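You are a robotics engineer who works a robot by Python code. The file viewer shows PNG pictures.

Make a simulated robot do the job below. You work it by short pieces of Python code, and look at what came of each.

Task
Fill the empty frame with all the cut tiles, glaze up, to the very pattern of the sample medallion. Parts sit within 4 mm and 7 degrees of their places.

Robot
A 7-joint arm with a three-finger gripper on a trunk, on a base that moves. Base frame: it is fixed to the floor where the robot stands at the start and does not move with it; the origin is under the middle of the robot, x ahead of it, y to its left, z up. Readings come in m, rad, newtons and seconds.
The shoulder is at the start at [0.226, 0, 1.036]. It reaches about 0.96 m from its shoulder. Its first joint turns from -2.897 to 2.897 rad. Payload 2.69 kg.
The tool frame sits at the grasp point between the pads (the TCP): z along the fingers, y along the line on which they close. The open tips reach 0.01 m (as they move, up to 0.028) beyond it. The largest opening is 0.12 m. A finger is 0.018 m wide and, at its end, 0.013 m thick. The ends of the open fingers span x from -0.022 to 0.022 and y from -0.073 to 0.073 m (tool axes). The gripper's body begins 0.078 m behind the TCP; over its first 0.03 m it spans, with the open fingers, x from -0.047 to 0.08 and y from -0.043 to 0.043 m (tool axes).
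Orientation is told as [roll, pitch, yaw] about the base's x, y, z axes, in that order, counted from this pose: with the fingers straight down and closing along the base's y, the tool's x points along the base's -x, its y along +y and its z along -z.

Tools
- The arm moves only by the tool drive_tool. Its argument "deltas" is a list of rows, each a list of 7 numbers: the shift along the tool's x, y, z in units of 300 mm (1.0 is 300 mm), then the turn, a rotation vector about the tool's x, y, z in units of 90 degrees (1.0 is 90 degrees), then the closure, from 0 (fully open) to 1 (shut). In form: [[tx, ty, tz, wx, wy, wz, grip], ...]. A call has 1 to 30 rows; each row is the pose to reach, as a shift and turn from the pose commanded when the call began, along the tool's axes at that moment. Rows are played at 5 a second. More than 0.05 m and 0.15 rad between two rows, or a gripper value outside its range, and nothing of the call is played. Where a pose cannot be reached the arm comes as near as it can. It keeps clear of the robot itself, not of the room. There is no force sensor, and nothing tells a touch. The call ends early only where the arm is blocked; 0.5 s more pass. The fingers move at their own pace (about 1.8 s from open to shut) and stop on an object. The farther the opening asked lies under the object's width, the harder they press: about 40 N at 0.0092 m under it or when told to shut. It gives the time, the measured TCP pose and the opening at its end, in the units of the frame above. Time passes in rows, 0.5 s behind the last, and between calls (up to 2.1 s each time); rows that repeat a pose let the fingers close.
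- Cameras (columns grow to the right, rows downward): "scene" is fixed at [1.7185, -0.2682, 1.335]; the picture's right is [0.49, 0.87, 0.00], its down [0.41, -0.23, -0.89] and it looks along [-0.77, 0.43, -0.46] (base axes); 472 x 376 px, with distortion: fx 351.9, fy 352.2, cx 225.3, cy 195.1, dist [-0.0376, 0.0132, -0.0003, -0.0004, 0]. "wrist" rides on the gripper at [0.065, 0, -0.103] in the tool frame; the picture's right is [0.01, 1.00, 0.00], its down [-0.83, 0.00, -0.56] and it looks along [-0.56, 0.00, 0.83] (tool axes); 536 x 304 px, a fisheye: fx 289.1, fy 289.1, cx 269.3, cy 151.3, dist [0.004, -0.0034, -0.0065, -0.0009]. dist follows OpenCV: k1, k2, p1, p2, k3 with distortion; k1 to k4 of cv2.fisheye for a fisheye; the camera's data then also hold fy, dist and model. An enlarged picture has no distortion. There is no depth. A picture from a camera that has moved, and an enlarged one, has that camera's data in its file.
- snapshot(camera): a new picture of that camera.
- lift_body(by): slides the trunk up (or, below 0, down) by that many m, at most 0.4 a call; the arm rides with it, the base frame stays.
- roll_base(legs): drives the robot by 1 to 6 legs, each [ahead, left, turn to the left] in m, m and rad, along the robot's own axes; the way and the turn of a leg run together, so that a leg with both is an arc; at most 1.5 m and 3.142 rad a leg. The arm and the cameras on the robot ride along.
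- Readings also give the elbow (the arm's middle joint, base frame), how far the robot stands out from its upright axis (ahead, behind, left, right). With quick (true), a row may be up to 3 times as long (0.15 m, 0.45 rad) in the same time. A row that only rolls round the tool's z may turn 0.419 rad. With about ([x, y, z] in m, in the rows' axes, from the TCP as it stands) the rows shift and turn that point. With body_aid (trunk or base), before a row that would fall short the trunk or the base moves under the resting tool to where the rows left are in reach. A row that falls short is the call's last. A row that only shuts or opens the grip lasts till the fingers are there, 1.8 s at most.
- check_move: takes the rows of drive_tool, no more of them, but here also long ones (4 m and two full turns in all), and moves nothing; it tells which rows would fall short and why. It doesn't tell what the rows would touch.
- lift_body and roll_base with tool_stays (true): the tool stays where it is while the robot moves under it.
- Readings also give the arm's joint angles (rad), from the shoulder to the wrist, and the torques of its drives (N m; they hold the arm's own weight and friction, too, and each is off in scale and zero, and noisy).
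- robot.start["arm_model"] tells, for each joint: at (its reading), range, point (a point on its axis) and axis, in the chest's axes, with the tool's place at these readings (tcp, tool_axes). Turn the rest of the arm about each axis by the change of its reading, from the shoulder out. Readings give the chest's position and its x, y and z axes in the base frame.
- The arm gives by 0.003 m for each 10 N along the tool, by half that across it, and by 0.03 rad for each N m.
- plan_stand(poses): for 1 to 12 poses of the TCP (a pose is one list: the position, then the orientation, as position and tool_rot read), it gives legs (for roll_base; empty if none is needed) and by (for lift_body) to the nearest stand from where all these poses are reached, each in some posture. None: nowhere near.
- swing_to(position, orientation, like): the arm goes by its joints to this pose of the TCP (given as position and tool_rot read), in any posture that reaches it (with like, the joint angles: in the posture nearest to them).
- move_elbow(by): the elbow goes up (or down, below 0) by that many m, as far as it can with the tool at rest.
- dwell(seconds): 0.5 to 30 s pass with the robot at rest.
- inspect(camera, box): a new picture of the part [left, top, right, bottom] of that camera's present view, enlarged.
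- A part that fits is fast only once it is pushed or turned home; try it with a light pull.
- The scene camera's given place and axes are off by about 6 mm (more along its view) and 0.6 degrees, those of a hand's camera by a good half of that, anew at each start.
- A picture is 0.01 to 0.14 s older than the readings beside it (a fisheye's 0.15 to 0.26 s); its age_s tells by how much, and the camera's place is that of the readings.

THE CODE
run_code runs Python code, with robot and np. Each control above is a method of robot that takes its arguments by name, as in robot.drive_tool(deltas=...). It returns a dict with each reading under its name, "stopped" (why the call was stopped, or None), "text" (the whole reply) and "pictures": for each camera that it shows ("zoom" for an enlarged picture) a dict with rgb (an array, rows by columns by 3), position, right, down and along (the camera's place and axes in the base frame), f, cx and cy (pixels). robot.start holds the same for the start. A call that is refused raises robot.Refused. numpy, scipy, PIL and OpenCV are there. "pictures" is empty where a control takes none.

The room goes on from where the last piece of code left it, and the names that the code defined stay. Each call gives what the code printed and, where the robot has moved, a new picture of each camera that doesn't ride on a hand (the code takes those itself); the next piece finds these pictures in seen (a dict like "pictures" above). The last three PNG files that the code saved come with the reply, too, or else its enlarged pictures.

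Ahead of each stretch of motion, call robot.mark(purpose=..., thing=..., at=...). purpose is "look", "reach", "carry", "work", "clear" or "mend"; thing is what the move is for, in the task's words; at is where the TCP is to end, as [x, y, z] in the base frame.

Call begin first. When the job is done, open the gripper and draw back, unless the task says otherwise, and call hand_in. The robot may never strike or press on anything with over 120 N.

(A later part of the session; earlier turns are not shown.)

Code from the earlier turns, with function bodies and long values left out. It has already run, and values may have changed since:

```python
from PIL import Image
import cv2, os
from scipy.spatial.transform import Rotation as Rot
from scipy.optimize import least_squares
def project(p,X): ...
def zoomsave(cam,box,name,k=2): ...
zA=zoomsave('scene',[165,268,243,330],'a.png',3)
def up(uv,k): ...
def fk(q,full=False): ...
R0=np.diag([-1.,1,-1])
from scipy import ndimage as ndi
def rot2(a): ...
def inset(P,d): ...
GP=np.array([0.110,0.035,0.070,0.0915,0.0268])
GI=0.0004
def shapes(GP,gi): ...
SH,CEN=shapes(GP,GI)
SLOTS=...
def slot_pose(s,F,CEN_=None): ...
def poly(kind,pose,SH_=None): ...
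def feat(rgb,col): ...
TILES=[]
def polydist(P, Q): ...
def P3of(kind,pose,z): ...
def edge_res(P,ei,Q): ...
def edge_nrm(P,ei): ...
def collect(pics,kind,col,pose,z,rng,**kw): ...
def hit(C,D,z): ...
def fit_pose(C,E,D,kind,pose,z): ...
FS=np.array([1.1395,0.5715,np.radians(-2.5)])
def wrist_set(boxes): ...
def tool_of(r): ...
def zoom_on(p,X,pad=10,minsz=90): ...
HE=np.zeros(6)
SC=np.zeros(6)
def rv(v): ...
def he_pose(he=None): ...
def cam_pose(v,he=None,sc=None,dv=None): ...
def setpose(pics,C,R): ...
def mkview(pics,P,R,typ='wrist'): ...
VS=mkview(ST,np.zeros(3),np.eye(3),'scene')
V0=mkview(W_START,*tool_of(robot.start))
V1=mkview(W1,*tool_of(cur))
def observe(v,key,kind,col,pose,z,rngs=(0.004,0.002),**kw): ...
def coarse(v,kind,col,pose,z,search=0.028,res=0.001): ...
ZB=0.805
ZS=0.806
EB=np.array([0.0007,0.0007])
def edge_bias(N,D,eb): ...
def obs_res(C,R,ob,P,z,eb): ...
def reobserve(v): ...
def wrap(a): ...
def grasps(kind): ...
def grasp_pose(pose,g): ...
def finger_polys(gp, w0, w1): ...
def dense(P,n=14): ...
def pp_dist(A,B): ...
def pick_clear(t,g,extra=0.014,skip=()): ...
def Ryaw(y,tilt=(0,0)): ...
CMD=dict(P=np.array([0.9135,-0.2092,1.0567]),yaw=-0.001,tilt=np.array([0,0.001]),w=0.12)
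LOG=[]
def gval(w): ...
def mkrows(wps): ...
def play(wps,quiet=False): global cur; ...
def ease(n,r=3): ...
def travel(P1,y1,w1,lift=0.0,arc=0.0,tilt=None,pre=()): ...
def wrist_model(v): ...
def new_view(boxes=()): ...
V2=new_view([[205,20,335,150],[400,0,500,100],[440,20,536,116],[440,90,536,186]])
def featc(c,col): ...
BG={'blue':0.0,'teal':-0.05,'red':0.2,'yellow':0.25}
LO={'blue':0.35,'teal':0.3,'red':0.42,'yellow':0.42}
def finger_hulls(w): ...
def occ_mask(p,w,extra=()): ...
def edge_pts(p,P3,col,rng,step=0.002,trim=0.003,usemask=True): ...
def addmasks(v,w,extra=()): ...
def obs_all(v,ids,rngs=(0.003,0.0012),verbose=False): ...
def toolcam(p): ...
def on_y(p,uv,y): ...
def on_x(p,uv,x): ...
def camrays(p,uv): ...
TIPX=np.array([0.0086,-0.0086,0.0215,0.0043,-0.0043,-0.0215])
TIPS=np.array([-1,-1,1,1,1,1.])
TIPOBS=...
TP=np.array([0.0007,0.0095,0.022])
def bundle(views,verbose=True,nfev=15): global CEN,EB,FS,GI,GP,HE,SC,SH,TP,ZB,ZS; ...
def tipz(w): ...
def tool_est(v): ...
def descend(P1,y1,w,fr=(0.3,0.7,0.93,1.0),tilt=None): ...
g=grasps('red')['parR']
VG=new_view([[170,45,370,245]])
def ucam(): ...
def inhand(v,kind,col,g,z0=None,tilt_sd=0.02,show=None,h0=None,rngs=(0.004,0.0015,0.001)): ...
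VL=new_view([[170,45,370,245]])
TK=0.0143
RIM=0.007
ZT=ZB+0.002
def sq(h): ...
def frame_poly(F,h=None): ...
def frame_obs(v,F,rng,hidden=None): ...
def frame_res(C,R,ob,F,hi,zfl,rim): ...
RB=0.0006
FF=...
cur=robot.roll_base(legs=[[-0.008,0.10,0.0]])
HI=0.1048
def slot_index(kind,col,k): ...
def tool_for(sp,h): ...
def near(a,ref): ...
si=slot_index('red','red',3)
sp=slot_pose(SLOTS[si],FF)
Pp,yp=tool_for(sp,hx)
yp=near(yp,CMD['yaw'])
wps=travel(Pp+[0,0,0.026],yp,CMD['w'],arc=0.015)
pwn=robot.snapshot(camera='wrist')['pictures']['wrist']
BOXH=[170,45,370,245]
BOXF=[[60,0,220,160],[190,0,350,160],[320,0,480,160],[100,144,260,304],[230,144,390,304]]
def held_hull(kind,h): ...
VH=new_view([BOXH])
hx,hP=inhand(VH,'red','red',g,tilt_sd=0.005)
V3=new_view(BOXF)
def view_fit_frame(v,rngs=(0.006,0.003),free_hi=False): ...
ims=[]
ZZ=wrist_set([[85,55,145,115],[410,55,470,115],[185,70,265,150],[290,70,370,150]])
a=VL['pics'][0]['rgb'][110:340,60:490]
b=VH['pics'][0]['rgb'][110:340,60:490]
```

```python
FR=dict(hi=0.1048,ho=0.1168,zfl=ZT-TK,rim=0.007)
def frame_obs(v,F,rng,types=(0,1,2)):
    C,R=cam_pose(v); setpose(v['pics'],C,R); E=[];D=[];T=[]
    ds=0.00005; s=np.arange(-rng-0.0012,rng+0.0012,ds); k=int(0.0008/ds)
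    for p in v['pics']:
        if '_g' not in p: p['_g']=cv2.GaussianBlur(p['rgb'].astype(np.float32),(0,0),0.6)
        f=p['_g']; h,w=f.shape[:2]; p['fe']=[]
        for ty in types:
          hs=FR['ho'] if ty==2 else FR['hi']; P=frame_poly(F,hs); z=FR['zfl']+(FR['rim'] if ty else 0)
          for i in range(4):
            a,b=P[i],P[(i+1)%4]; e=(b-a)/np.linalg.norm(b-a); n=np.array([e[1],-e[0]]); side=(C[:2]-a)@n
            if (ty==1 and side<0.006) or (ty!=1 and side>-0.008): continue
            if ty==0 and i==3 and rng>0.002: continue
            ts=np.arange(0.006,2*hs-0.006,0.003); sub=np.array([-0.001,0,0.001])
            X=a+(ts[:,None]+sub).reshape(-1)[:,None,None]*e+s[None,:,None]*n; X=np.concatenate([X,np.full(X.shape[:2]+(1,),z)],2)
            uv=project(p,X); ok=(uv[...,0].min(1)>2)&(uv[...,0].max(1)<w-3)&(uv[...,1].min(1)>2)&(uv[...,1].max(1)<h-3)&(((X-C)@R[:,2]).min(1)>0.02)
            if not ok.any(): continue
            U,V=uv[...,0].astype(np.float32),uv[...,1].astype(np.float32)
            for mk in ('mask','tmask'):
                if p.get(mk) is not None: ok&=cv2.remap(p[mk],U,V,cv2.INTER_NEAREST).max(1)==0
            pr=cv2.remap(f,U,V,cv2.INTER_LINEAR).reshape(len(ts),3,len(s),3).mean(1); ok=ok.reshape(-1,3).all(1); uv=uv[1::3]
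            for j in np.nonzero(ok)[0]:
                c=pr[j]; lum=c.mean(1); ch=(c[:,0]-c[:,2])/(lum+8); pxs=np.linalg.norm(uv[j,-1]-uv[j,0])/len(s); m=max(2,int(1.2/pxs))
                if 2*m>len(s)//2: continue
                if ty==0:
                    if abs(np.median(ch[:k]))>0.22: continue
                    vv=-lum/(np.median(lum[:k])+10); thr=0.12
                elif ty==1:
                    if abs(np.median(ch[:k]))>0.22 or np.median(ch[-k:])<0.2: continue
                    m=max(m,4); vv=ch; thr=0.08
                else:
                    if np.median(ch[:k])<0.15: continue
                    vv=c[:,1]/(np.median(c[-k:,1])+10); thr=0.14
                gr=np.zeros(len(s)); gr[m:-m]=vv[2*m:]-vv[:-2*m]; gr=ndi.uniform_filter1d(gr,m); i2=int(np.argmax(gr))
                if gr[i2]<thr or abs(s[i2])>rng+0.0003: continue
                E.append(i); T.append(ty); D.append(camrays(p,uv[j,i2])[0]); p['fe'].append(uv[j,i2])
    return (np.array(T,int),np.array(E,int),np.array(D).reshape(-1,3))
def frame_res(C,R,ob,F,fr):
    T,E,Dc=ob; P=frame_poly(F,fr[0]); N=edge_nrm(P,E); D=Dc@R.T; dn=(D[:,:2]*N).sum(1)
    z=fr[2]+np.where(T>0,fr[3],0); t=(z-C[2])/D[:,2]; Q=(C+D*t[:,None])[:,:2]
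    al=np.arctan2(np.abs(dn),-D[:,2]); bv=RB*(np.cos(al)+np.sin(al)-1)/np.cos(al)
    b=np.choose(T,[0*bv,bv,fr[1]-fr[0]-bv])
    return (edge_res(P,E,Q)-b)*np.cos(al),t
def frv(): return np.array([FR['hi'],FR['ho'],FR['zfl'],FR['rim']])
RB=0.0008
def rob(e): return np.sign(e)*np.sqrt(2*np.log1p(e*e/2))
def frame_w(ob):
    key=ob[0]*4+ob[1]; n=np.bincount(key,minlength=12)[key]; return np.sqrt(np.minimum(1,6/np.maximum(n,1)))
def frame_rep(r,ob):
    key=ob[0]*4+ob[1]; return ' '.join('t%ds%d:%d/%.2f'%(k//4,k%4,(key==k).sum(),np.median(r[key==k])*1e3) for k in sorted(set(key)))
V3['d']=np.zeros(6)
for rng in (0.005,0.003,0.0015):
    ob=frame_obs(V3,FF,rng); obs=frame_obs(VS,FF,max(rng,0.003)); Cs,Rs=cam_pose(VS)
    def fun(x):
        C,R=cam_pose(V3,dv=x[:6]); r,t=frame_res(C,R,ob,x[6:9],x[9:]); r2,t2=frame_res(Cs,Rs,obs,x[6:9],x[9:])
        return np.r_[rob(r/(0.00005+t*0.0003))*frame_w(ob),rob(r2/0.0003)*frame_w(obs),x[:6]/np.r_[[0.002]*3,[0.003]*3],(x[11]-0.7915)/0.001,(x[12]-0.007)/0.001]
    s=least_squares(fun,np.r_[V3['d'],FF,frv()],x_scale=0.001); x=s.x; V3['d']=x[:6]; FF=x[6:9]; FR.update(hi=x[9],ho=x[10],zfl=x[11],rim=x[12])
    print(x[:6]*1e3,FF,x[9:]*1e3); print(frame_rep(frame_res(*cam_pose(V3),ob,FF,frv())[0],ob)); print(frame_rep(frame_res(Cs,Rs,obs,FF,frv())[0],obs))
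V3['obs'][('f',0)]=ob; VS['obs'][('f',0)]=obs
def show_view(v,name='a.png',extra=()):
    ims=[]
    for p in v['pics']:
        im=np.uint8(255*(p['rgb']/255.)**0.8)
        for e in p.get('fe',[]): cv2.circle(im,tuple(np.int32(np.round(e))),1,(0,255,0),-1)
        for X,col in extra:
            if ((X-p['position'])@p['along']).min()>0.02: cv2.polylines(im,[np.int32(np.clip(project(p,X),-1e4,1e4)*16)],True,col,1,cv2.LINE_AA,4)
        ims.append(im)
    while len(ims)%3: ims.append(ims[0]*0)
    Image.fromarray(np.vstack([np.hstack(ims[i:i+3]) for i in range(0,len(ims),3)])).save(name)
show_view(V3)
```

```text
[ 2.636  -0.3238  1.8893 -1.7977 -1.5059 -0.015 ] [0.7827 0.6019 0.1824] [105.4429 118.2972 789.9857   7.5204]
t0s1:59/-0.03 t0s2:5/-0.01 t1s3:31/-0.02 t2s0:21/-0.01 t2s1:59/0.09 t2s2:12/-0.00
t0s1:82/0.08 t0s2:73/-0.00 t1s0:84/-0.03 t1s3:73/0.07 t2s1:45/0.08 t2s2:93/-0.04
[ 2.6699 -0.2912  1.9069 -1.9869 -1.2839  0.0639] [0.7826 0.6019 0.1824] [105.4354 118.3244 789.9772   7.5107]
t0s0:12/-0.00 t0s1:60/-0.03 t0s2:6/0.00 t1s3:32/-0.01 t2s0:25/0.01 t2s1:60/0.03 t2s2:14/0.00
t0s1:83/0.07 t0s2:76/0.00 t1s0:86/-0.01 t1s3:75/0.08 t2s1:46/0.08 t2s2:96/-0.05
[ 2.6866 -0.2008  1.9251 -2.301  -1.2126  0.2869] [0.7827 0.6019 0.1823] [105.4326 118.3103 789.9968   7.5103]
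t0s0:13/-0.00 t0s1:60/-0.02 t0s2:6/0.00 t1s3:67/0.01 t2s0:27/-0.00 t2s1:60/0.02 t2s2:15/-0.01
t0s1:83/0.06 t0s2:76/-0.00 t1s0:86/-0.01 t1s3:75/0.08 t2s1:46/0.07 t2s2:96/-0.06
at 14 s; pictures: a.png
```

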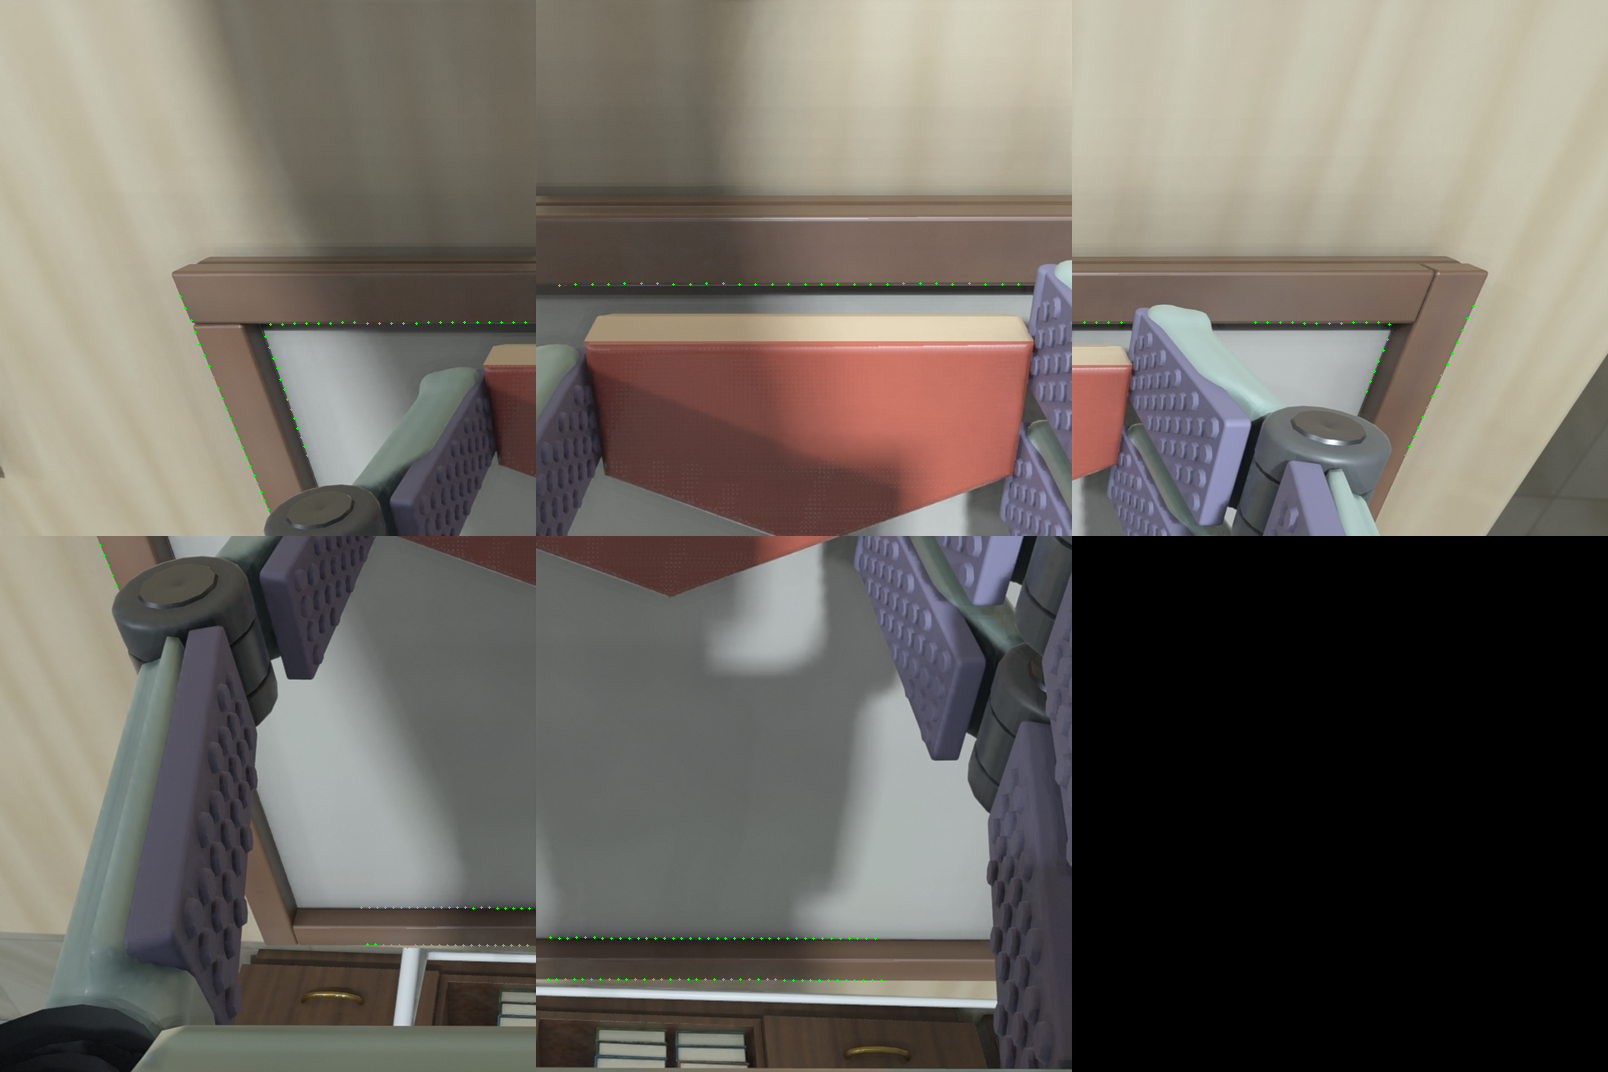

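```python
def edge_pts(p,P3,col,rng,step=0.002,trim=0.003,usemask=True):
    if '_g' not in p: p['_g']=cv2.GaussianBlur(p['rgb'].astype(np.float32),(0,0),0.6)
    f=p['_g']; h,w=f.shape[:2]; out=[]; c=P3.mean(0)
    if ((P3-p['position'])@p['along']).min()<0.02: return np.zeros((0,3))
    nz=sum(np.cross(P3[i]-c,P3[(i+1)%len(P3)]-c) for i in range(len(P3))); nz/=np.linalg.norm(nz)
    ds=0.00004; s=np.arange(-rng-0.0022,rng+0.0007,ds); k=int(0.001/ds); k0=int(0.0022/ds); ke=int(0.0004/ds)
    for i in range(len(P3)):
        a,b=P3[i],P3[(i+1)%len(P3)]; L=np.linalg.norm(b-a); e=(b-a)/L; n=np.cross(e,nz)
        ts=np.linspace(trim,L-trim,max(2,int((L-2*trim)/step)+1)); tt=(ts[:,None]+np.array([-1,0,1])*step/3).ravel()
        uv=project(p,a+tt[:,None,None]*e+s[None,:,None]*n)
        ok=(uv[...,0].min(1)>2)&(uv[...,0].max(1)<w-3)&(uv[...,1].min(1)>2)&(uv[...,1].max(1)<h-3)
        if not ok.any(): continue
        U,V=uv[...,0].astype(np.float32),uv[...,1].astype(np.float32)
        if usemask and p.get('mask') is not None: ok&=cv2.remap(p['mask'],U,V,cv2.INTER_NEAREST).max(1)==0
        pr=cv2.remap(f,U,V,cv2.INTER_LINEAR).reshape(len(ts),3,len(s),3).mean(1); ok=ok.reshape(-1,3).all(1); uv=uv[1::3]
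        for j in np.nonzero(ok)[0]:
            pxs=np.linalg.norm(uv[j,-1]-uv[j,0])/len(s); m=min(max(2,int(1.2/pxs)),20)
            if col=='white':
                Lg=np.log(pr[j]+10); ref=np.median(Lg[:k],0)
                if ref.mean()<4.0 or np.ptp(ref)>0.22: continue
                d=Lg-ref; br=np.minimum(d.mean(1),0); ch=np.linalg.norm(d-d.mean(1,keepdims=True),axis=1)
                v=np.clip(-br+2.5*ch,0,0.9)
                gr=np.zeros(len(s)); gr[m:-m]=v[2*m:]-v[:-2*m]; gr[:k0]=0; gr[-ke:]=0
                gr=ndi.uniform_filter1d(gr,m); i1=int(np.argmax(gr))
                if gr[i1]<0.1 or i1<=k0+1 or i1>=len(s)-ke-1: continue
            else:
                v=featc(pr[j],col); vin=np.median(v[:k])
                if vin<LO[col]*0.85: continue
                th=0.5*(vin+BG[col]); ins=v>th; idx=np.nonzero(ins[:-1]&~ins[1:])[0]; idx=idx[(idx>k0)&(idx<len(s)-ke)]
                if len(idx)==0: continue
                i1=idx[-1]
                if ins[i1+1:i1+ke].mean()>0.3 and len(idx)==1 and col!='blue': continue
            q=np.sqrt(pr[j]+5); gr=np.zeros(len(s)); gr[m:-m]=np.linalg.norm(q[2*m:]-q[:-2*m],axis=1); gr=ndi.uniform_filter1d(gr,m)
            lo_=max(i1-max(m,3),0); hi_=min(i1+max(m,6),len(s)-1); i2=lo_+int(np.argmax(gr[lo_:hi_+1]))
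            if gr[i2]<0.7: continue
            out.append((i,*uv[j,i2]))
    return np.array(out).reshape(-1,3)
def bundle(views,verbose=True,nfev=15):
    global HE,SC,GP,GI,ZB,ZS,FS,EB,SH,CEN,TP,FF
    wv=[v for v in views if v['type']=='wrist']; NG=35; NV=NG+63
    x0=np.r_[HE,SC,GP,GI,ZB,ZS,FS,EB,TP,FF,frv(),np.concatenate([t['pose'] for t in TILES]),np.concatenate([v['d'] for v in wv])]
    def unpack(x): return x[:6],x[6:12],x[12:17],x[17],x[18],x[19],x[20:23],x[23:25],x[25:28],x[28:31],x[31:35],x[NG:NV].reshape(-1,3),x[NV:].reshape(-1,6)
    blocks=[]
    def fun(x,rep=False,rec=False):
        he,sc,gp,gi,zb,zs,fs,eb,tpp,ff,fr,tp,dv=unpack(x); sh,cen=shapes(gp,gi); out=[]; k=0
        for v in views:
            if v['type']=='wrist': C,R=cam_pose(v,he,sc,dv[k]); cols=list(range(6))+list(range(NV+6*k,NV+6+6*k)); k+=1
            else: C,R=cam_pose(v,he,sc); cols=list(range(6,12))
            rr=[]
            for key,ob in v['obs'].items():
                if key[0]=='f':
                    r,t=frame_res(C,R,ob,ff,fr); rr.append(r); out.append(rob(r/(0.00005+t*0.00025))*frame_w(ob))
                    if rec: blocks.append((len(r),cols+list(range(28,35))))
                    continue
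                if key[0]=='t': P=poly(ob[0],tp[key[1]],sh); z=zb; c2=[18]+list(range(NG+3*key[1],NG+3+3*key[1]))
                elif key[0]=='s': P=poly(ob[0],slot_pose(SLOTS[key[1]],fs,cen),sh); z=zs; c2=[19,20,21,22]
                else: continue
                r,t=obs_res(C,R,ob,P,z,eb); rr.append(r)
                out.append(np.sqrt(min(1,15/len(r)))*rob(r/(0.00005+t*0.00025)))
                if rec: blocks.append((len(r),cols+c2+list(range(12,18))+[23,24]))
            if rep and rr: print(v['type'],len(v['obs']),'mad %.3f mm'%(1e3*np.median(np.abs(np.concatenate(rr)))),np.round(v['d']*1e3,1))
        c,rc=he_pose(he); tail=[]
        for j,(w,D) in enumerate(TIPOBS):
            X=np.c_[TIPX,TIPS*(w/2+tpp[0]),np.full(6,tpp[1+j])]; Xc=(X-c)@rc
            tail.append(((Xc[:,:2]/Xc[:,2:]-D[:,:2]/D[:,2:])*0.13/0.0004).ravel())
        tail+=[(tpp[:2]-[0.0003,0.0095])/0.0005,he/np.r_[[0.003]*3,[0.005]*3],sc/np.r_[[0.006]*3,[0.009]*3],(eb-0.0007)/0.0005]
        out+=tail
        if rec: blocks.append((sum(len(a) for a in tail),list(range(12))+list(range(23,28))))
        for k,v in enumerate(wv):
            out.append(dv[k]/np.r_[[0.0008]*3,[0.0015]*3]/v.get('loose',1))
            if rec: blocks.append((6,list(range(NV+6*k,NV+6+6*k))))
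        return np.concatenate(out)
    f0=fun(x0,rec=True); Sp=np.zeros((len(f0),len(x0)),bool); i=0
    for n,cols in blocks: Sp[i:i+n,cols]=True; i+=n
    groups=[[j] for j in range(NG)]+[list(range(NG+j,NV,3)) for j in range(3)]+[list(range(NV+j,len(x0),6)) for j in range(6)]
    x=x0.copy(); lam=1e-8
    for it in range(nfev):
        f=fun(x); J=np.zeros(Sp.shape)
        for gcols in groups:
            xx=x.copy(); xx[gcols]+=1e-7; d=(fun(xx)-f)/1e-7
            for j in gcols: J[:,j]=d*Sp[:,j]
        A=J.T@J; b=J.T@f
        while True:
            dx=-np.linalg.solve(A+lam*np.diag(np.diag(A))+1e-3*np.eye(len(x)),b); fn=fun(x+dx)
            if fn@fn<=f@f or lam>1: break
            lam*=10
        x=x+dx; lam=max(lam/10,1e-9)
        if f@f-fn@fn<0.02: break
    HE,SC,GP,GI,ZB,ZS,FS,EB,TP,FF,fr,tp,dv=[np.copy(a) if np.ndim(a) else float(a) for a in unpack(x)]
    FR.update(hi=fr[0],ho=fr[1],zfl=fr[2],rim=fr[3]); SH,CEN=shapes(GP,GI)
    for t,p in zip(TILES,tp): t['pose']=p
    for v,d in zip(wv,dv): v['d']=d
    sd=np.sqrt(np.diag(np.linalg.pinv(A)))
    if verbose:
        if verbose>1: fun(x,True)
        print('it',it,'HE',HE*1e3,sd[:6]*1e3); print('SC',SC*1e3); print('GP',GP*1e3,'GI',GI*1e3,sd[12:18]*1e3); print('ZB',ZB,'ZS',ZS,sd[18:20]*1e3,'EB',EB*1e3,'TP',TP*1e3); print('FF',FF,frv()*1e3,sd[28:35]*1e3)
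obs_all(V2,[1,3,4,5],(0.002,0.0012))
for v in (VS,V0,V1): obs_all(v,range(21),(0.002,0.0012))
for i,s in enumerate(SLOTS): observe(VS,('s',i),s[0],s[1],slot_pose(s,FS),ZS,(0.0012,))
VIEWS=[VS,V0,V1,V2,V3]; bundle(VIEWS,2)
setpose([zA],*cam_pose(VS))
pts=[(1,1,(829,965),(831,1040),(832,1057)),(1,2,(642,901),(643,975),(662,1001)),(0,None,(1170,396),(1170,464),(1194,488)),(2,None,(355,612),(359,685),(361,704)),(2,None,(240,597),(243,668),(253,688))]
def fun(x):
    out=[]
    for ti,_,a,b,c in pts:
        P=poly(TILES[ti]['kind'],TILES[ti]['pose']); uv=project(zA,np.c_[P,np.full(len(P),ZB-EB[0])]); k=np.argmin(np.linalg.norm(uv-up(a,3),axis=1)); o=up(a,3)-uv[k]
        out+=[project(zA,np.r_[P[k],ZB-x[0]])+o-up(b,3),project(zA,np.r_[inset(P,x[2])[k],ZB-x[1]])+o-up(c,3)]
    return np.concatenate(out)
s=least_squares(fun,[0.011,0.015,0.002]); print('wall, thickness, chamfer inset',s.x*1e3,np.round(s.fun,1))
for v in (VG,VL,VH): inhand(v,'red','red',g,tilt_sd=0.005)
```

```text
scene 43 mad 0.100 mm [0. 0. 0. 0. 0. 0.]
wrist 6 mad 0.146 mm [ 1.5  0.5  0.2 -0.6 -0.9 -0.5]
wrist 16 mad 0.082 mm [ 0.2 -0.8  0.9 -0.8 -0.9 -1.6]
wrist 4 mad 0.024 mm [-0.3  0.6 -1.3  1.3  0.2  0.7]
wrist 1 mad 0.023 mm [-0.   0.2  0.5 -1.3 -0.5  0.2]
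it 6 HE [-3.161  -0.7339  6.5384  2.7066 -2.7014  6.3195] [0.3692 0.2054 0.7538 0.9514 0.9232 1.4333]
SC [ -8.6763  -3.2738  -8.8886 -10.189   -2.9656   9.3149]
GP [104.8501  33.9472  65.9016  87.8745  26.0192] GI 0.607881368121627 [0.261  0.1452 0.1642 0.2118 0.1071 0.043 ]
ZB 0.803526787852617 ZS 0.8056680400854387 [1.028  1.2872] EB [0.7646 0.4072] TP [ 0.0089  9.2475 22.6849]
FF [0.7798 0.6027 0.1831] [105.6278 118.4566 788.1208   7.6063] [0.8266 0.9749 1.9581 0.2313 0.2422 1.0457 0.1506]
wall, thickness, chamfer inset [11.6923 15.8764  1.0617] [ 0.3 -0.4 -0.1  0.1  1.1 -0.2 -0.3 -0.9  0.1  0.8 -0.2  0.5  0.7 -0.5  0.7 -0.3  1.3  0.2  1.2  0.5]
in hand: off mm [-0.82 -0.24] turn deg -0.21 depth 4.73 tilt mrad [-5.6  3.5] n [33 19 63 14 20] mad 0.045 sd [0.08 0.07 2.41 0.16 4.56 3.14]
in hand: off mm [-0.79 -0.2 ] turn deg -0.05 depth 4.58 tilt mrad [0.  3.5] n [33 19 63 17 22] mad 0.044 sd [0.09 0.07 2.37 0.16 4.37 3.17]
in hand: off mm [-0.57  0.02] turn deg 0.03 depth 4.22 tilt mrad [2.1 0.8] n [33 19 63 19 33] mad 0.043 sd [0.09 0.07 2.43 0.17 4.42 3.32]
at 14 s; pictures: none, as the robot has not moved
```

```python
TK=0.016; ZT=FR['zfl']+TK; HI=FR['hi']
hx,_=inhand(VL,'red','red',g,tilt_sd=0.003,z0=-0.0203); hxb,_=inhand(VH,'red','red',g,tilt_sd=0.003,z0=-0.0203); hx=0.5*(hx+hxb)
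sp=slot_pose(SLOTS[si],FF); Pp,yp=tool_for(sp,hx); Pe,Re,ye=tool_est(V3)
d=Pp-Pe; dy=wrap(yp-ye); print(d,dy,'tilt',Rot.from_matrix(Re@Ryaw(ye).T).as_rotvec())
P1=CMD['P']+d; y1=CMD['yaw']+dy
play(descend(P1,y1,CMD['w'],fr=(0.25,0.65,0.92,1.0)))
def locate(v,rngs=(0.003,0.0015),verbose=True):
    for rng in rngs:
        ob=frame_obs(v,FF,rng)
        def fun(x):
            r,t=frame_res(*cam_pose(v,dv=x),ob,FF,frv())
            return np.r_[rob(r/(0.00005+t*0.00025))*frame_w(ob),x/np.r_[[0.001]*3,[0.0015]*3]]
        s=least_squares(fun,v['d'],x_scale=0.001); v['d']=s.x
    v['obs'][('f',0)]=ob
    if verbose: print('view d',np.round(v['d']*1e3,2),'sd',np.round(np.sqrt(np.diag(np.linalg.inv(s.jac.T@s.jac)))*1e3,2),frame_rep(frame_res(*cam_pose(v),ob,FF,frv())[0],ob))
VH=new_view([BOXH]); hx2,_=inhand(VH,'red','red',g,tilt_sd=0.003,z0=-0.0203)
V4=new_view([[30,0,220,190],[190,0,350,160],[320,0,510,190],[100,144,260,304],[230,144,390,304]]); addmasks(V4,V4['w'],[held_hull('red',hx)])
locate(V4); Pe,Re,ye=tool_est(V4); print('left to go',(Pp-Pe)*1e3,np.degrees(wrap(yp-ye)))
show_view(V4)
zs=zoomsave('scene',[265,140,343,202],'c.png',3)
```

```text
in hand: off mm [-0.74 -0.17] turn deg -0.04 depth 4.50 tilt mrad [0.  1.7] n [33 19 63 17 22] mad 0.044 sd [0.08 0.06 1.82 0.15 2.85 2.45]
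in hand: off mm [-0.56  0.03] turn deg 0.00 depth 4.21 tilt mrad [0.9 0.4] n [33 19 63 18 33] mad 0.046 sd [0.08 0.06 1.86 0.15 2.86 2.49]
[-0.0058  0.0041 -0.0267] 0.0009779608592981326 tilt [ 0.002 -0.002  0.   ]
t 15.1 rows 4 pos [0.7944 0.5133 0.8259] err mm [-0.8 -0.3  0.5] rot mrad [ 5.3 -1.1 -1.1] w 0.0663 q [0.009, 1.695, -1.583, 2.009, 1.676, -1.503, 0.243] trunk [-0.611, 0.002]
in hand: off mm [-0.62 -0.01] turn deg -0.02 depth 4.23 tilt mrad [1.1 1.2] n [33 19 63  9 33] mad 0.023 sd [0.07 0.05 1.81 0.14 2.84 2.4 ]
view d [-1.31 -0.54 -0.74 -0.2  -0.02 -0.01] sd [0.12 0.06 0.04 0.37 0.88 0.69] t0s0:29/0.00 t0s1:55/-0.02 t0s2:7/-0.01 t1s3:35/-0.01 t2s0:41/0.01 t2s1:37/0.05 t2s2:16/-0.01
left to go [ 3.4191 -0.7661 -0.1453] 0.07132843806884417
at 15 s; pictures: scene, a.png, c.png
```

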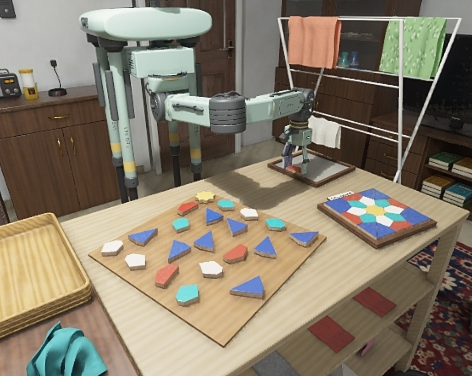

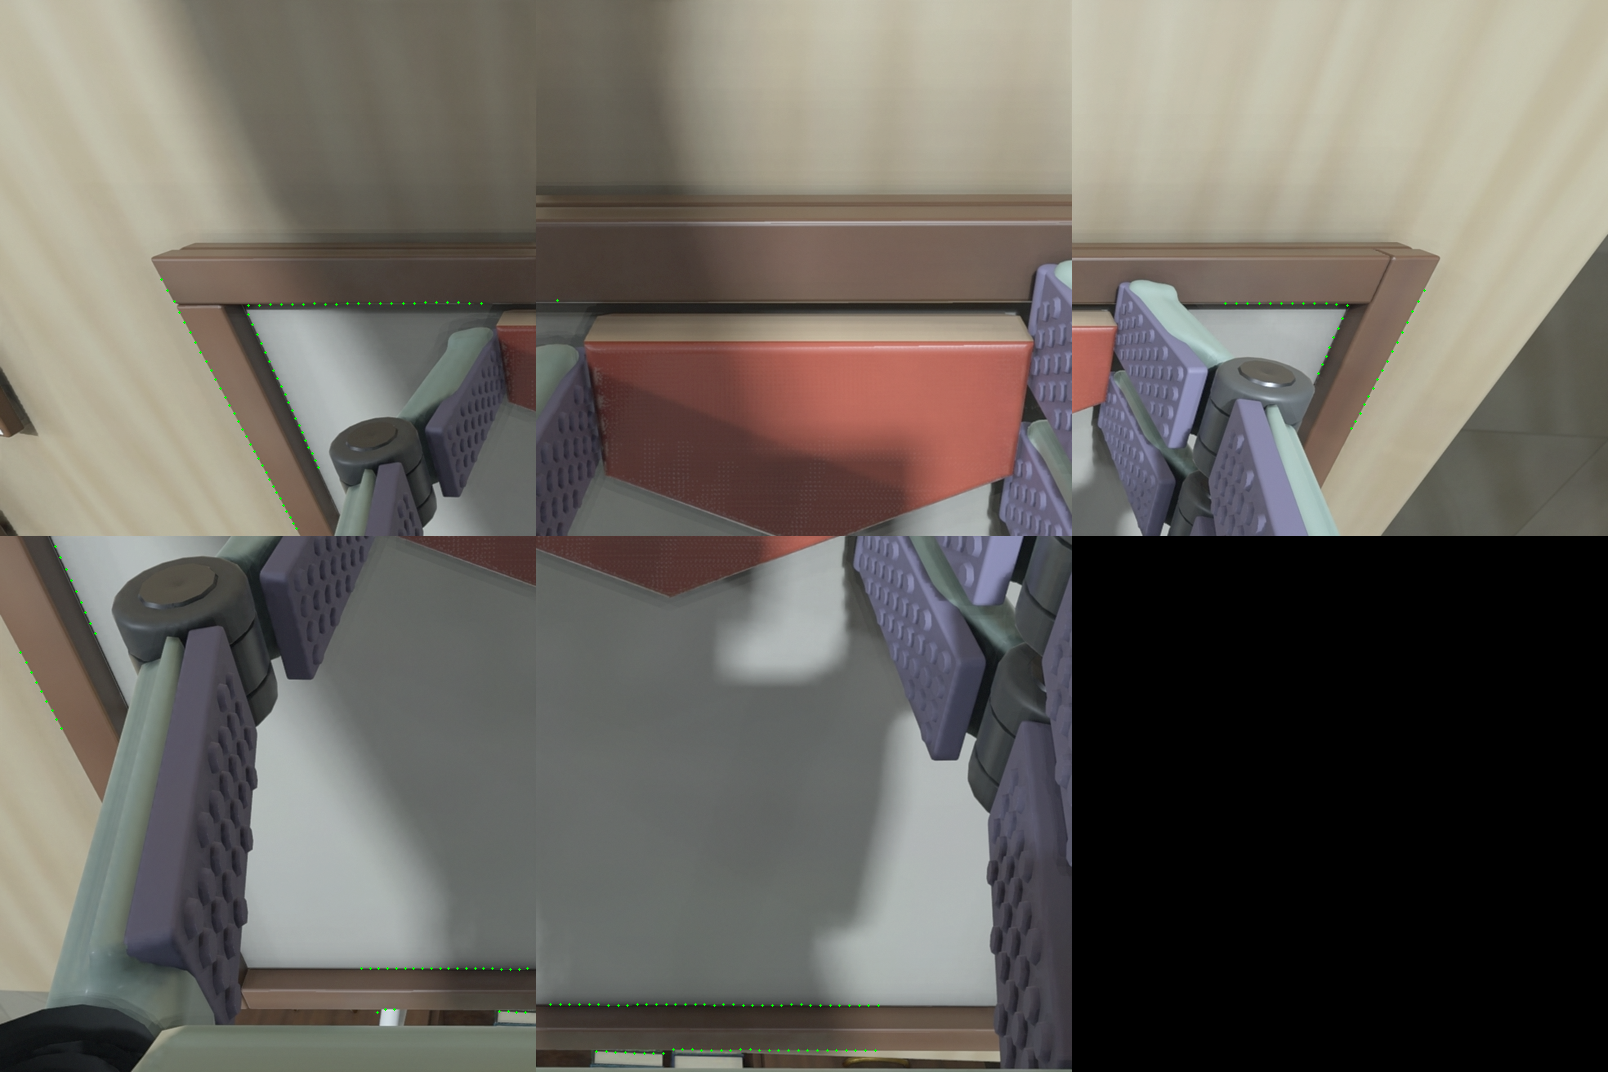

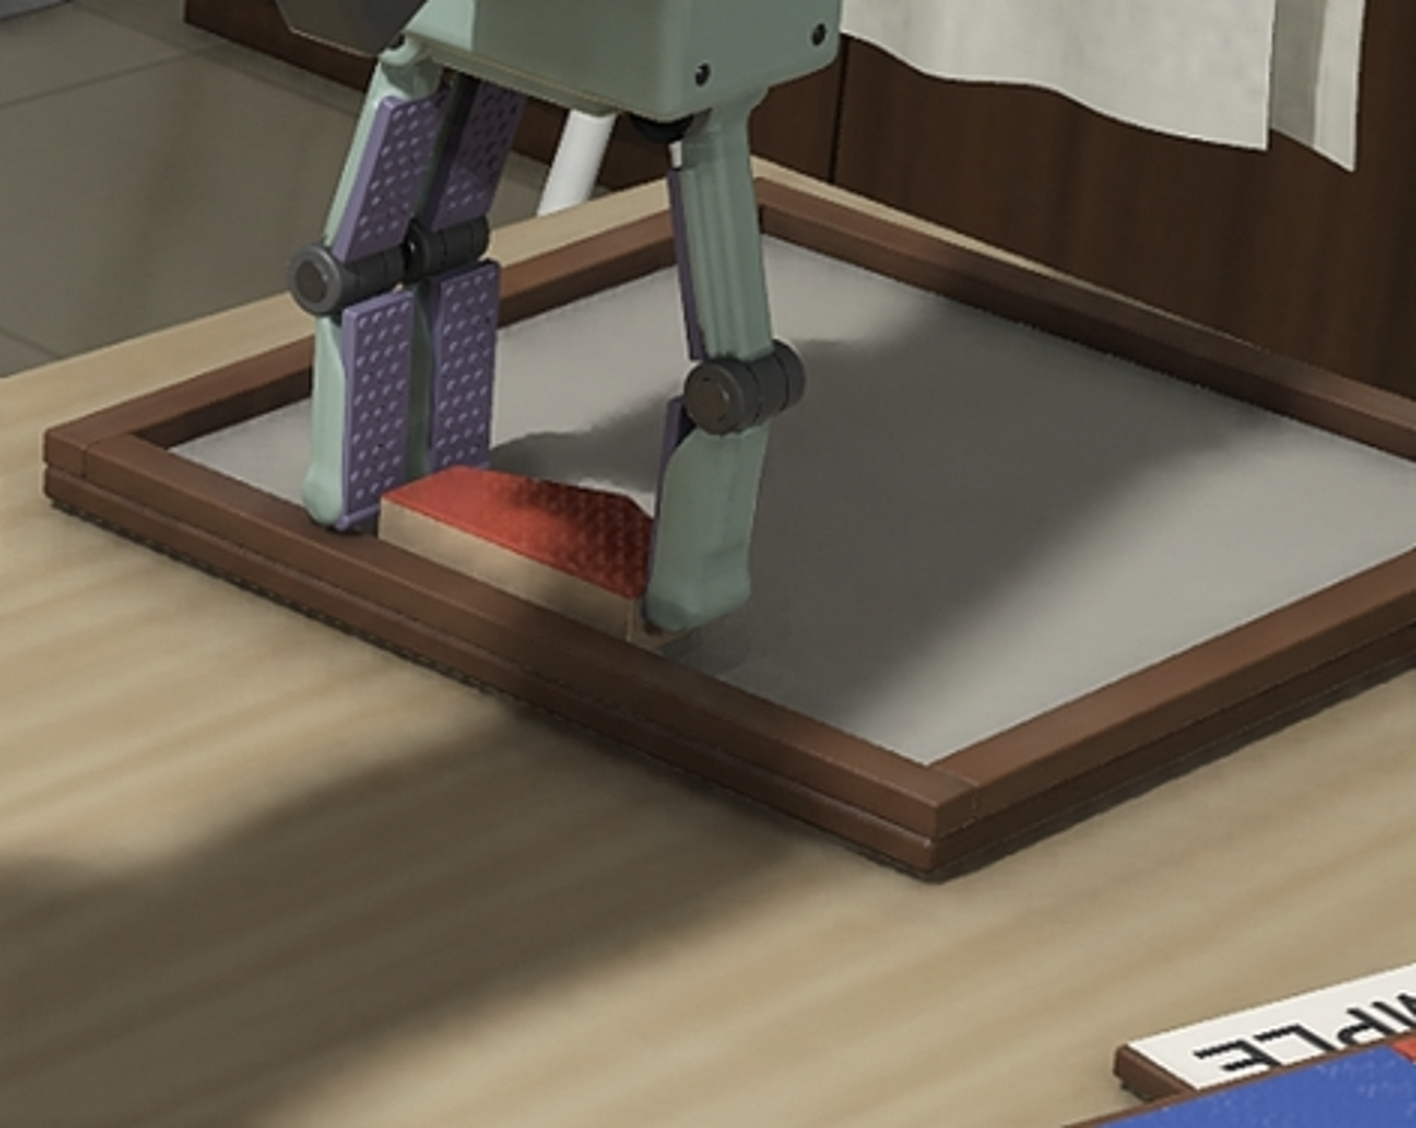

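```python
BOXF=[[30,0,220,190],[190,0,350,160],[320,0,510,190],[100,144,260,304],[230,144,390,304]]
V5=new_view(BOXF); addmasks(V5,V5['w'],[held_hull('red',hx)]); V5['d']=V4['d'].copy(); locate(V5); Pe,Re,ye=tool_est(V5); print('left to go',(Pp-Pe)*1e3,np.degrees(wrap(yp-ye)))
for v in (V3,V4,V5):
    Pe,Re,ye=tool_est(v); print('est-cmd',(Pe-v['cmd']['P'])*1e3,'tilt',Rot.from_matrix(Re@Ryaw(v['cmd']['yaw']).T).as_rotvec()*1e3)
ch=np.array([0.4536,0.1362,1.0351])
for L in LOG:
    p_,R_=fk(np.array(L['q'])); print(L['t'],'fk-cmd',(p_+ch-L['cmd']['P'])*1e3,'read-cmd',(L['P']-L['cmd']['P'])*1e3,Rot.from_matrix(R_@Ryaw(L['cmd']['yaw']).T).as_rotvec()*1e3)
print(cur['text'])
r=robot.snapshot(camera='wrist'); print(r.keys(), r['text'])
```

```text
view d [-1.31 -0.54 -0.74 -0.19  0.01 -0.11] sd [0.12 0.06 0.04 0.37 0.88 0.68] t0s0:29/0.00 t0s1:55/-0.04 t0s2:7/0.00 t1s3:35/-0.01 t2s0:41/0.01 t2s1:37/0.06 t2s2:16/0.00
left to go [ 3.4177 -0.7649 -0.1438] 0.07681389965407759
est-cmd [ 1.3448 -1.5646 -0.3826] tilt [ 2.0298 -1.9707  0.1694]
est-cmd [-2.0743 -0.7984 -0.2373] tilt [ 5.0831 -1.0783 -1.0727]
est-cmd [-2.073  -0.7997 -0.2388] tilt [ 5.0909 -1.0454 -1.1685]
5.4 fk-cmd [-8.7612 96.712  -1.8035] read-cmd [-0.0304 -2.6593  0.2034] [-0.3568 -0.0204  1.1127]
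7.3 fk-cmd [-7.9391 97.0754 -1.4122] read-cmd [ 0.8457 -0.9275 -1.8224] [0.5338 0.5051 0.7814]
8.5 fk-cmd [-7.1018 98.2098  1.0795] read-cmd [ 0.9457 -0.4275  0.2776] [ 0.2794 -1.3365  3.0452]
13.8 fk-cmd [ 1.2318 -1.5688  1.4586] read-cmd [ 1.3681 -1.8123 -0.9053] [ 5.3838 -2.3481  2.8196]
15.1 fk-cmd [-0.1466 -2.184  -0.6752] read-cmd [-0.7609 -0.2616  0.5057] [ 4.6844 -0.3958 -1.0681]
time: 15.1
position: [0.7944, 0.5133, 0.8259]
tool_rot: [-0.002, -0.005, 1.753]
gripper_width: 0.0663
joint angles: [0.009, 1.695, -1.583, 2.009, 1.676, -1.503, 0.243]
joint torques: [0.38, 15.51, 10.0, -1.04, 0.02, 0.03, -0.12]
elbow: [0.9114, 0.1704, 1.077]
joints allow a turn about the tool's z of: [2.793, -3.142]
trunk travel left (down, up): [-0.611, 0.002]
robot x, y, heading: [0.3213, 0.1324, -0.001]
stands out: [0.651, 0.306, 0.424, 0.306]
chest position: [0.4537, 0.137, 1.0364]
chest axes: [[1.0, -0.0002, 0.0], [0.0002, 1.0, 0.0], [0.0, 0.0, 1.0]]
dict_keys(['stopped', 'text', 'taken', 'pictures']) taken
at 15 s; pictures: 112_zoom.png, 113_zoom.png, 114_zoom.png
```

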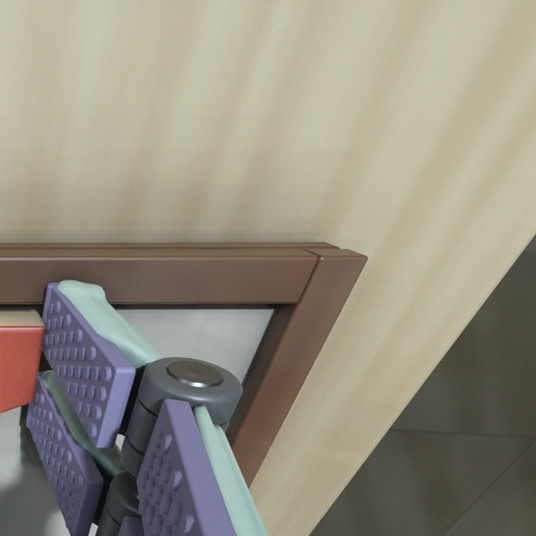

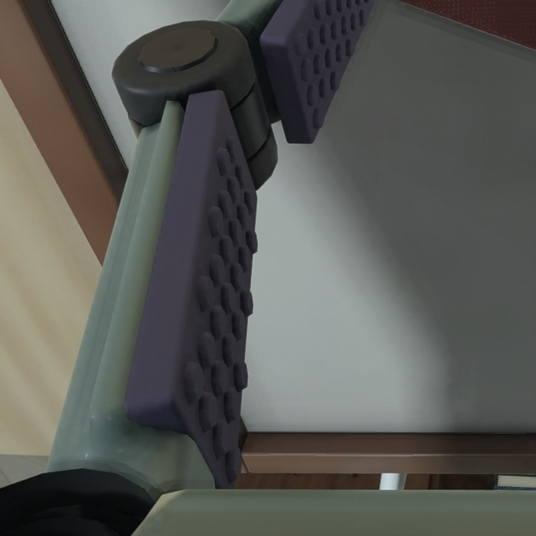

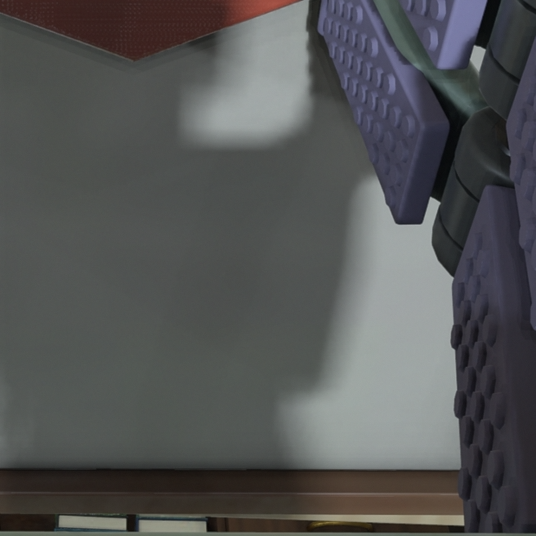

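```python
P1=CMD['P']+np.r_[(Pp-tool_est(V5)[0])[:2],0]; y1=CMD['yaw']
play([(CMD['P']+0.8*(P1-CMD['P']),y1,CMD['w'],CMD['tilt']),(P1,y1,CMD['w'],CMD['tilt'])])
V6=new_view(BOXF); addmasks(V6,V6['w'],[held_hull('red',hx)]); locate(V6); Pe,Re,ye=tool_est(V6); print('left to go',(Pp-Pe)*1e3,np.degrees(wrap(yp-ye)))
print('est-cmd',(Pe-CMD['P'])*1e3,'tilt',Rot.from_matrix(Re@Ryaw(CMD['yaw']).T).as_rotvec()*1e3, V6['pics'][0]['age_s'])
VH=new_view([BOXH]); hx2,_=inhand(VH,'red','red',g,tilt_sd=0.003,z0=-0.0203)
```

```text
t 15.8 rows 2 pos [0.7984 0.5113 0.8253] err mm [-0.2 -1.5 -0.1] rot mrad [ 5.1 -0.1 -1.1] w 0.0663 q [0.01, 1.693, -1.583, 2.0, 1.676, -1.504, 0.232] trunk [-0.611, 0.002]
view d [-2.68  1.49 -0.37 -0.13  0.01  0.25] sd [0.12 0.06 0.03 0.34 0.88 0.65] t0s0:25/0.00 t0s1:54/-0.03 t0s2:8/-0.01 t1s3:35/-0.01 t2s0:39/0.01 t2s1:36/0.04 t2s2:17/-0.00
left to go [ 0.7818 -0.7971  0.0769] 0.055958396731468595
est-cmd [-2.8548 -0.0026 -0.4595] tilt [ 4.9723 -0.0611 -0.8068] 0.201
in hand: off mm [-0.6 -0. ] turn deg -0.01 depth 4.21 tilt mrad [1. 1.] n [33 19 63 10 33] mad 0.022 sd [0.07 0.05 1.82 0.13 2.84 2.38]
at 16 s; pictures: scene, 120_zoom.png, 121_zoom.png, 122_zoom.png
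```

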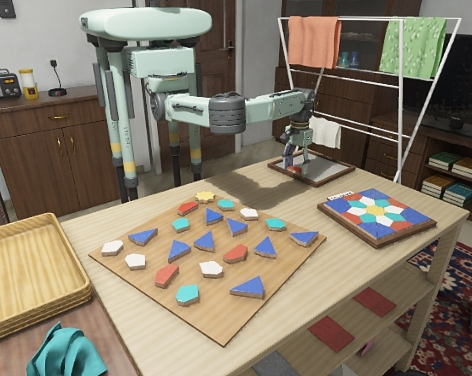

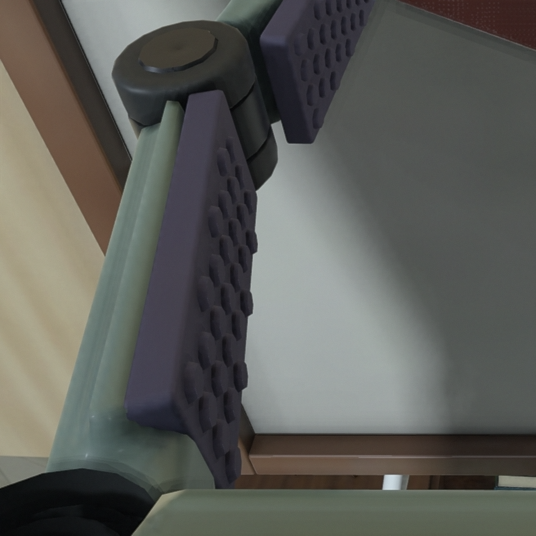

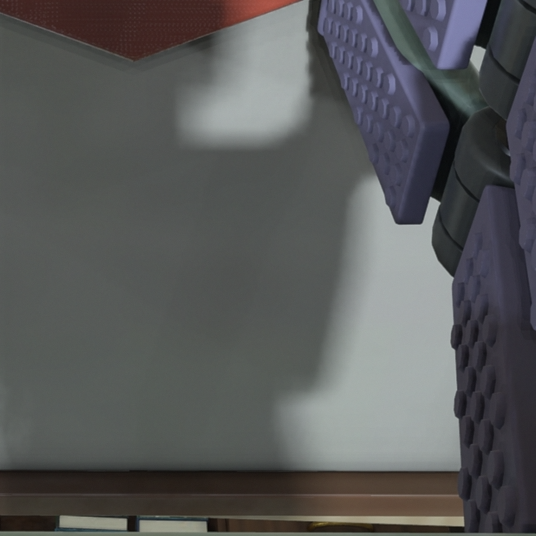

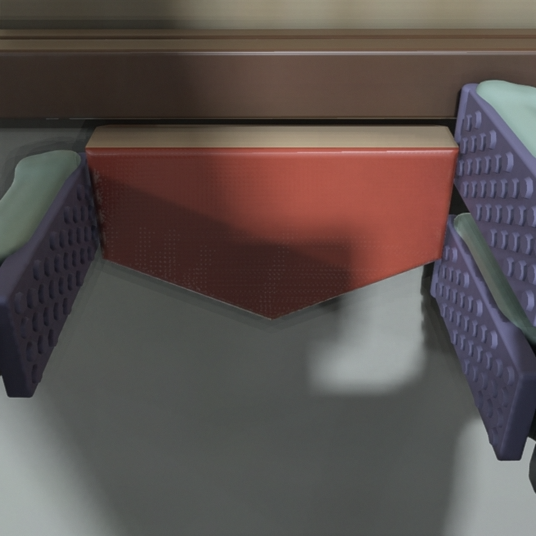

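```python
def w_steps(n):
    v=np.ones(n); a=[0.3,0.68]; b=[0.8,0.5,0.22,0.05]
    v[:2]=a; v[-4:]=np.minimum(v[-4:],b); return np.cumsum(v)/v.sum()
def travel(P1,y1,w1,lift=0.028,over=0.022,arc=0.012,tilt=None):
    """rise, one flowing arc, and a soft near-vertical end at P1"""
    P0,y0,w0,t0=CMD['P'].copy(),CMD['yaw'],CMD['w'],CMD['tilt']; P1=np.array(P1,float); t1=np.array(t0 if tilt is None else tilt,float)
    for n in range(6,60):
        s=np.r_[0,0,w_steps(n),1] if lift else np.r_[w_steps(n),1]; m=len(s)
        PP=P0+(P1-P0)*s[:,None]
        za=P0[2]+lift; zb=P1[2]+over
        PP[:,2]=za+(zb-za)*s+arc*np.sin(np.pi*s)
        if lift: PP[0,2]=P0[2]+0.25*lift; PP[1,2]=P0[2]+0.8*lift
        PP[-4:,2]-=over*np.array([0.25,0.65,0.93,1.0])
        yy=y0+(y1-y0)*s
        if np.linalg.norm(np.diff(np.vstack([P0,PP]),axis=0),axis=1).max()<0.049 and np.abs(np.diff(np.r_[y0,yy])).max()<0.147: break
    ww=w0+(w1-w0)*np.clip(s*2,0,1)
    return [(PP[i],yy[i],ww[i],t0+(t1-t0)*s[i]) for i in range(m)]
SHO=np.array([0.5537,0.137])
def heading(xy):
    d=np.array(xy[:2])-SHO; return np.arctan2(d[1],d[0])+np.arccos(min(np.linalg.norm(d)/0.724,1))+0.09
def yaw_for(xy,y): return near(y,heading(xy))
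t=TILES[1]; t['slot']=si
P1=CMD['P']+[0.0008,-0.0009,0]; y1=CMD['yaw']; tl=CMD['tilt']
robot.mark(purpose='clear',thing='red tile',at=[float(v) for v in P1])
play([(P1,y1,CMD['w'],tl),(P1,y1,CMD['w'],tl),(P1,y1,g[2]+0.008,tl)])
V7=new_view(BOXF+[BOXH]); addmasks(V7,V7['w'],[held_hull('red',hx)]); locate(V7); Pe,Re,ye=tool_est(V7); print('left to go',(Pp-Pe)*1e3,np.degrees(wrap(yp-ye)))
def slot_err(pose,si):
    sp=slot_pose(SLOTS[si],FF); d=pose-sp; return np.r_[rot2(-FF[2])@d[:2]*1e3,np.degrees(wrap(d[2]))]
def fit_laid(v,t,pose0,rngs=(0.003,0.0012),z=None):
    z=ZT if z is None else z; C,R=cam_pose(v); setpose(v['pics'],C,R); pose=pose0.copy()
    for rng in rngs:
        E,D=collect(v['pics'],t['kind'],t['col'],pose,z,rng,step=0.0015,trim=0.0025)
        if len(E)<10 or len(set(E))<2: return None
        ob=(t['kind'],E,D@R)
        def fun(x):
            r,tt=obs_res(C,R,ob,poly(t['kind'],x),z,EB); return np.r_[rob(r/(0.00005+tt*0.00025))*np.sqrt(min(1,15/len(r))),(x-pose0)/[0.002,0.002,0.04]]
        s=least_squares(fun,pose,x_scale=[1,1,30]); pose=s.x
    r,_=obs_res(C,R,ob,poly(t['kind'],pose),z,EB); sd=np.sqrt(np.diag(np.linalg.inv(s.jac.T@s.jac)))
    return pose,sd,np.bincount(E,minlength=len(SH[t['kind']])),np.median(r),np.median(np.abs(r))
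addmasks(V7,V7['w']); r=fit_laid(V7,t,slot_pose(SLOTS[si],FF)); print(slot_err(r[0],si),r[1:]); t['laid']=r[0]
Image.fromarray(V7['pics'][-1]['rgb']).save('a.png')
```

```text
t 16.7 rows 3 pos [0.7986 0.5108 0.8253] err mm [-0.8 -1.1 -0.1] rot mrad [ 5.1 -0.1 -1.1] w 0.0739 q [0.012, 1.693, -1.581, 2.002, 1.676, -1.506, 0.232] trunk [-0.611, 0.002]
view d [-1.19  1.03 -0.34 -0.21 -0.42  0.03] sd [0.12 0.05 0.03 0.32 0.87 0.66] t0s0:16/0.00 t0s1:57/-0.02 t0s2:5/0.00 t1s3:37/-0.01 t2s0:33/-0.00 t2s1:37/0.04 t2s2:15/0.01
left to go [-0.9048  0.1705  0.0537] 0.06854439434373291
[ 0.8726 -0.5733 -0.1239] (array([0.0001, 0.    , 0.002 ]), array([53, 36, 92, 35, 62]), np.float64(-1.8734328992461062e-05), np.float64(4.7498189570246265e-05))
at 17 s; pictures: scene, a.png
```

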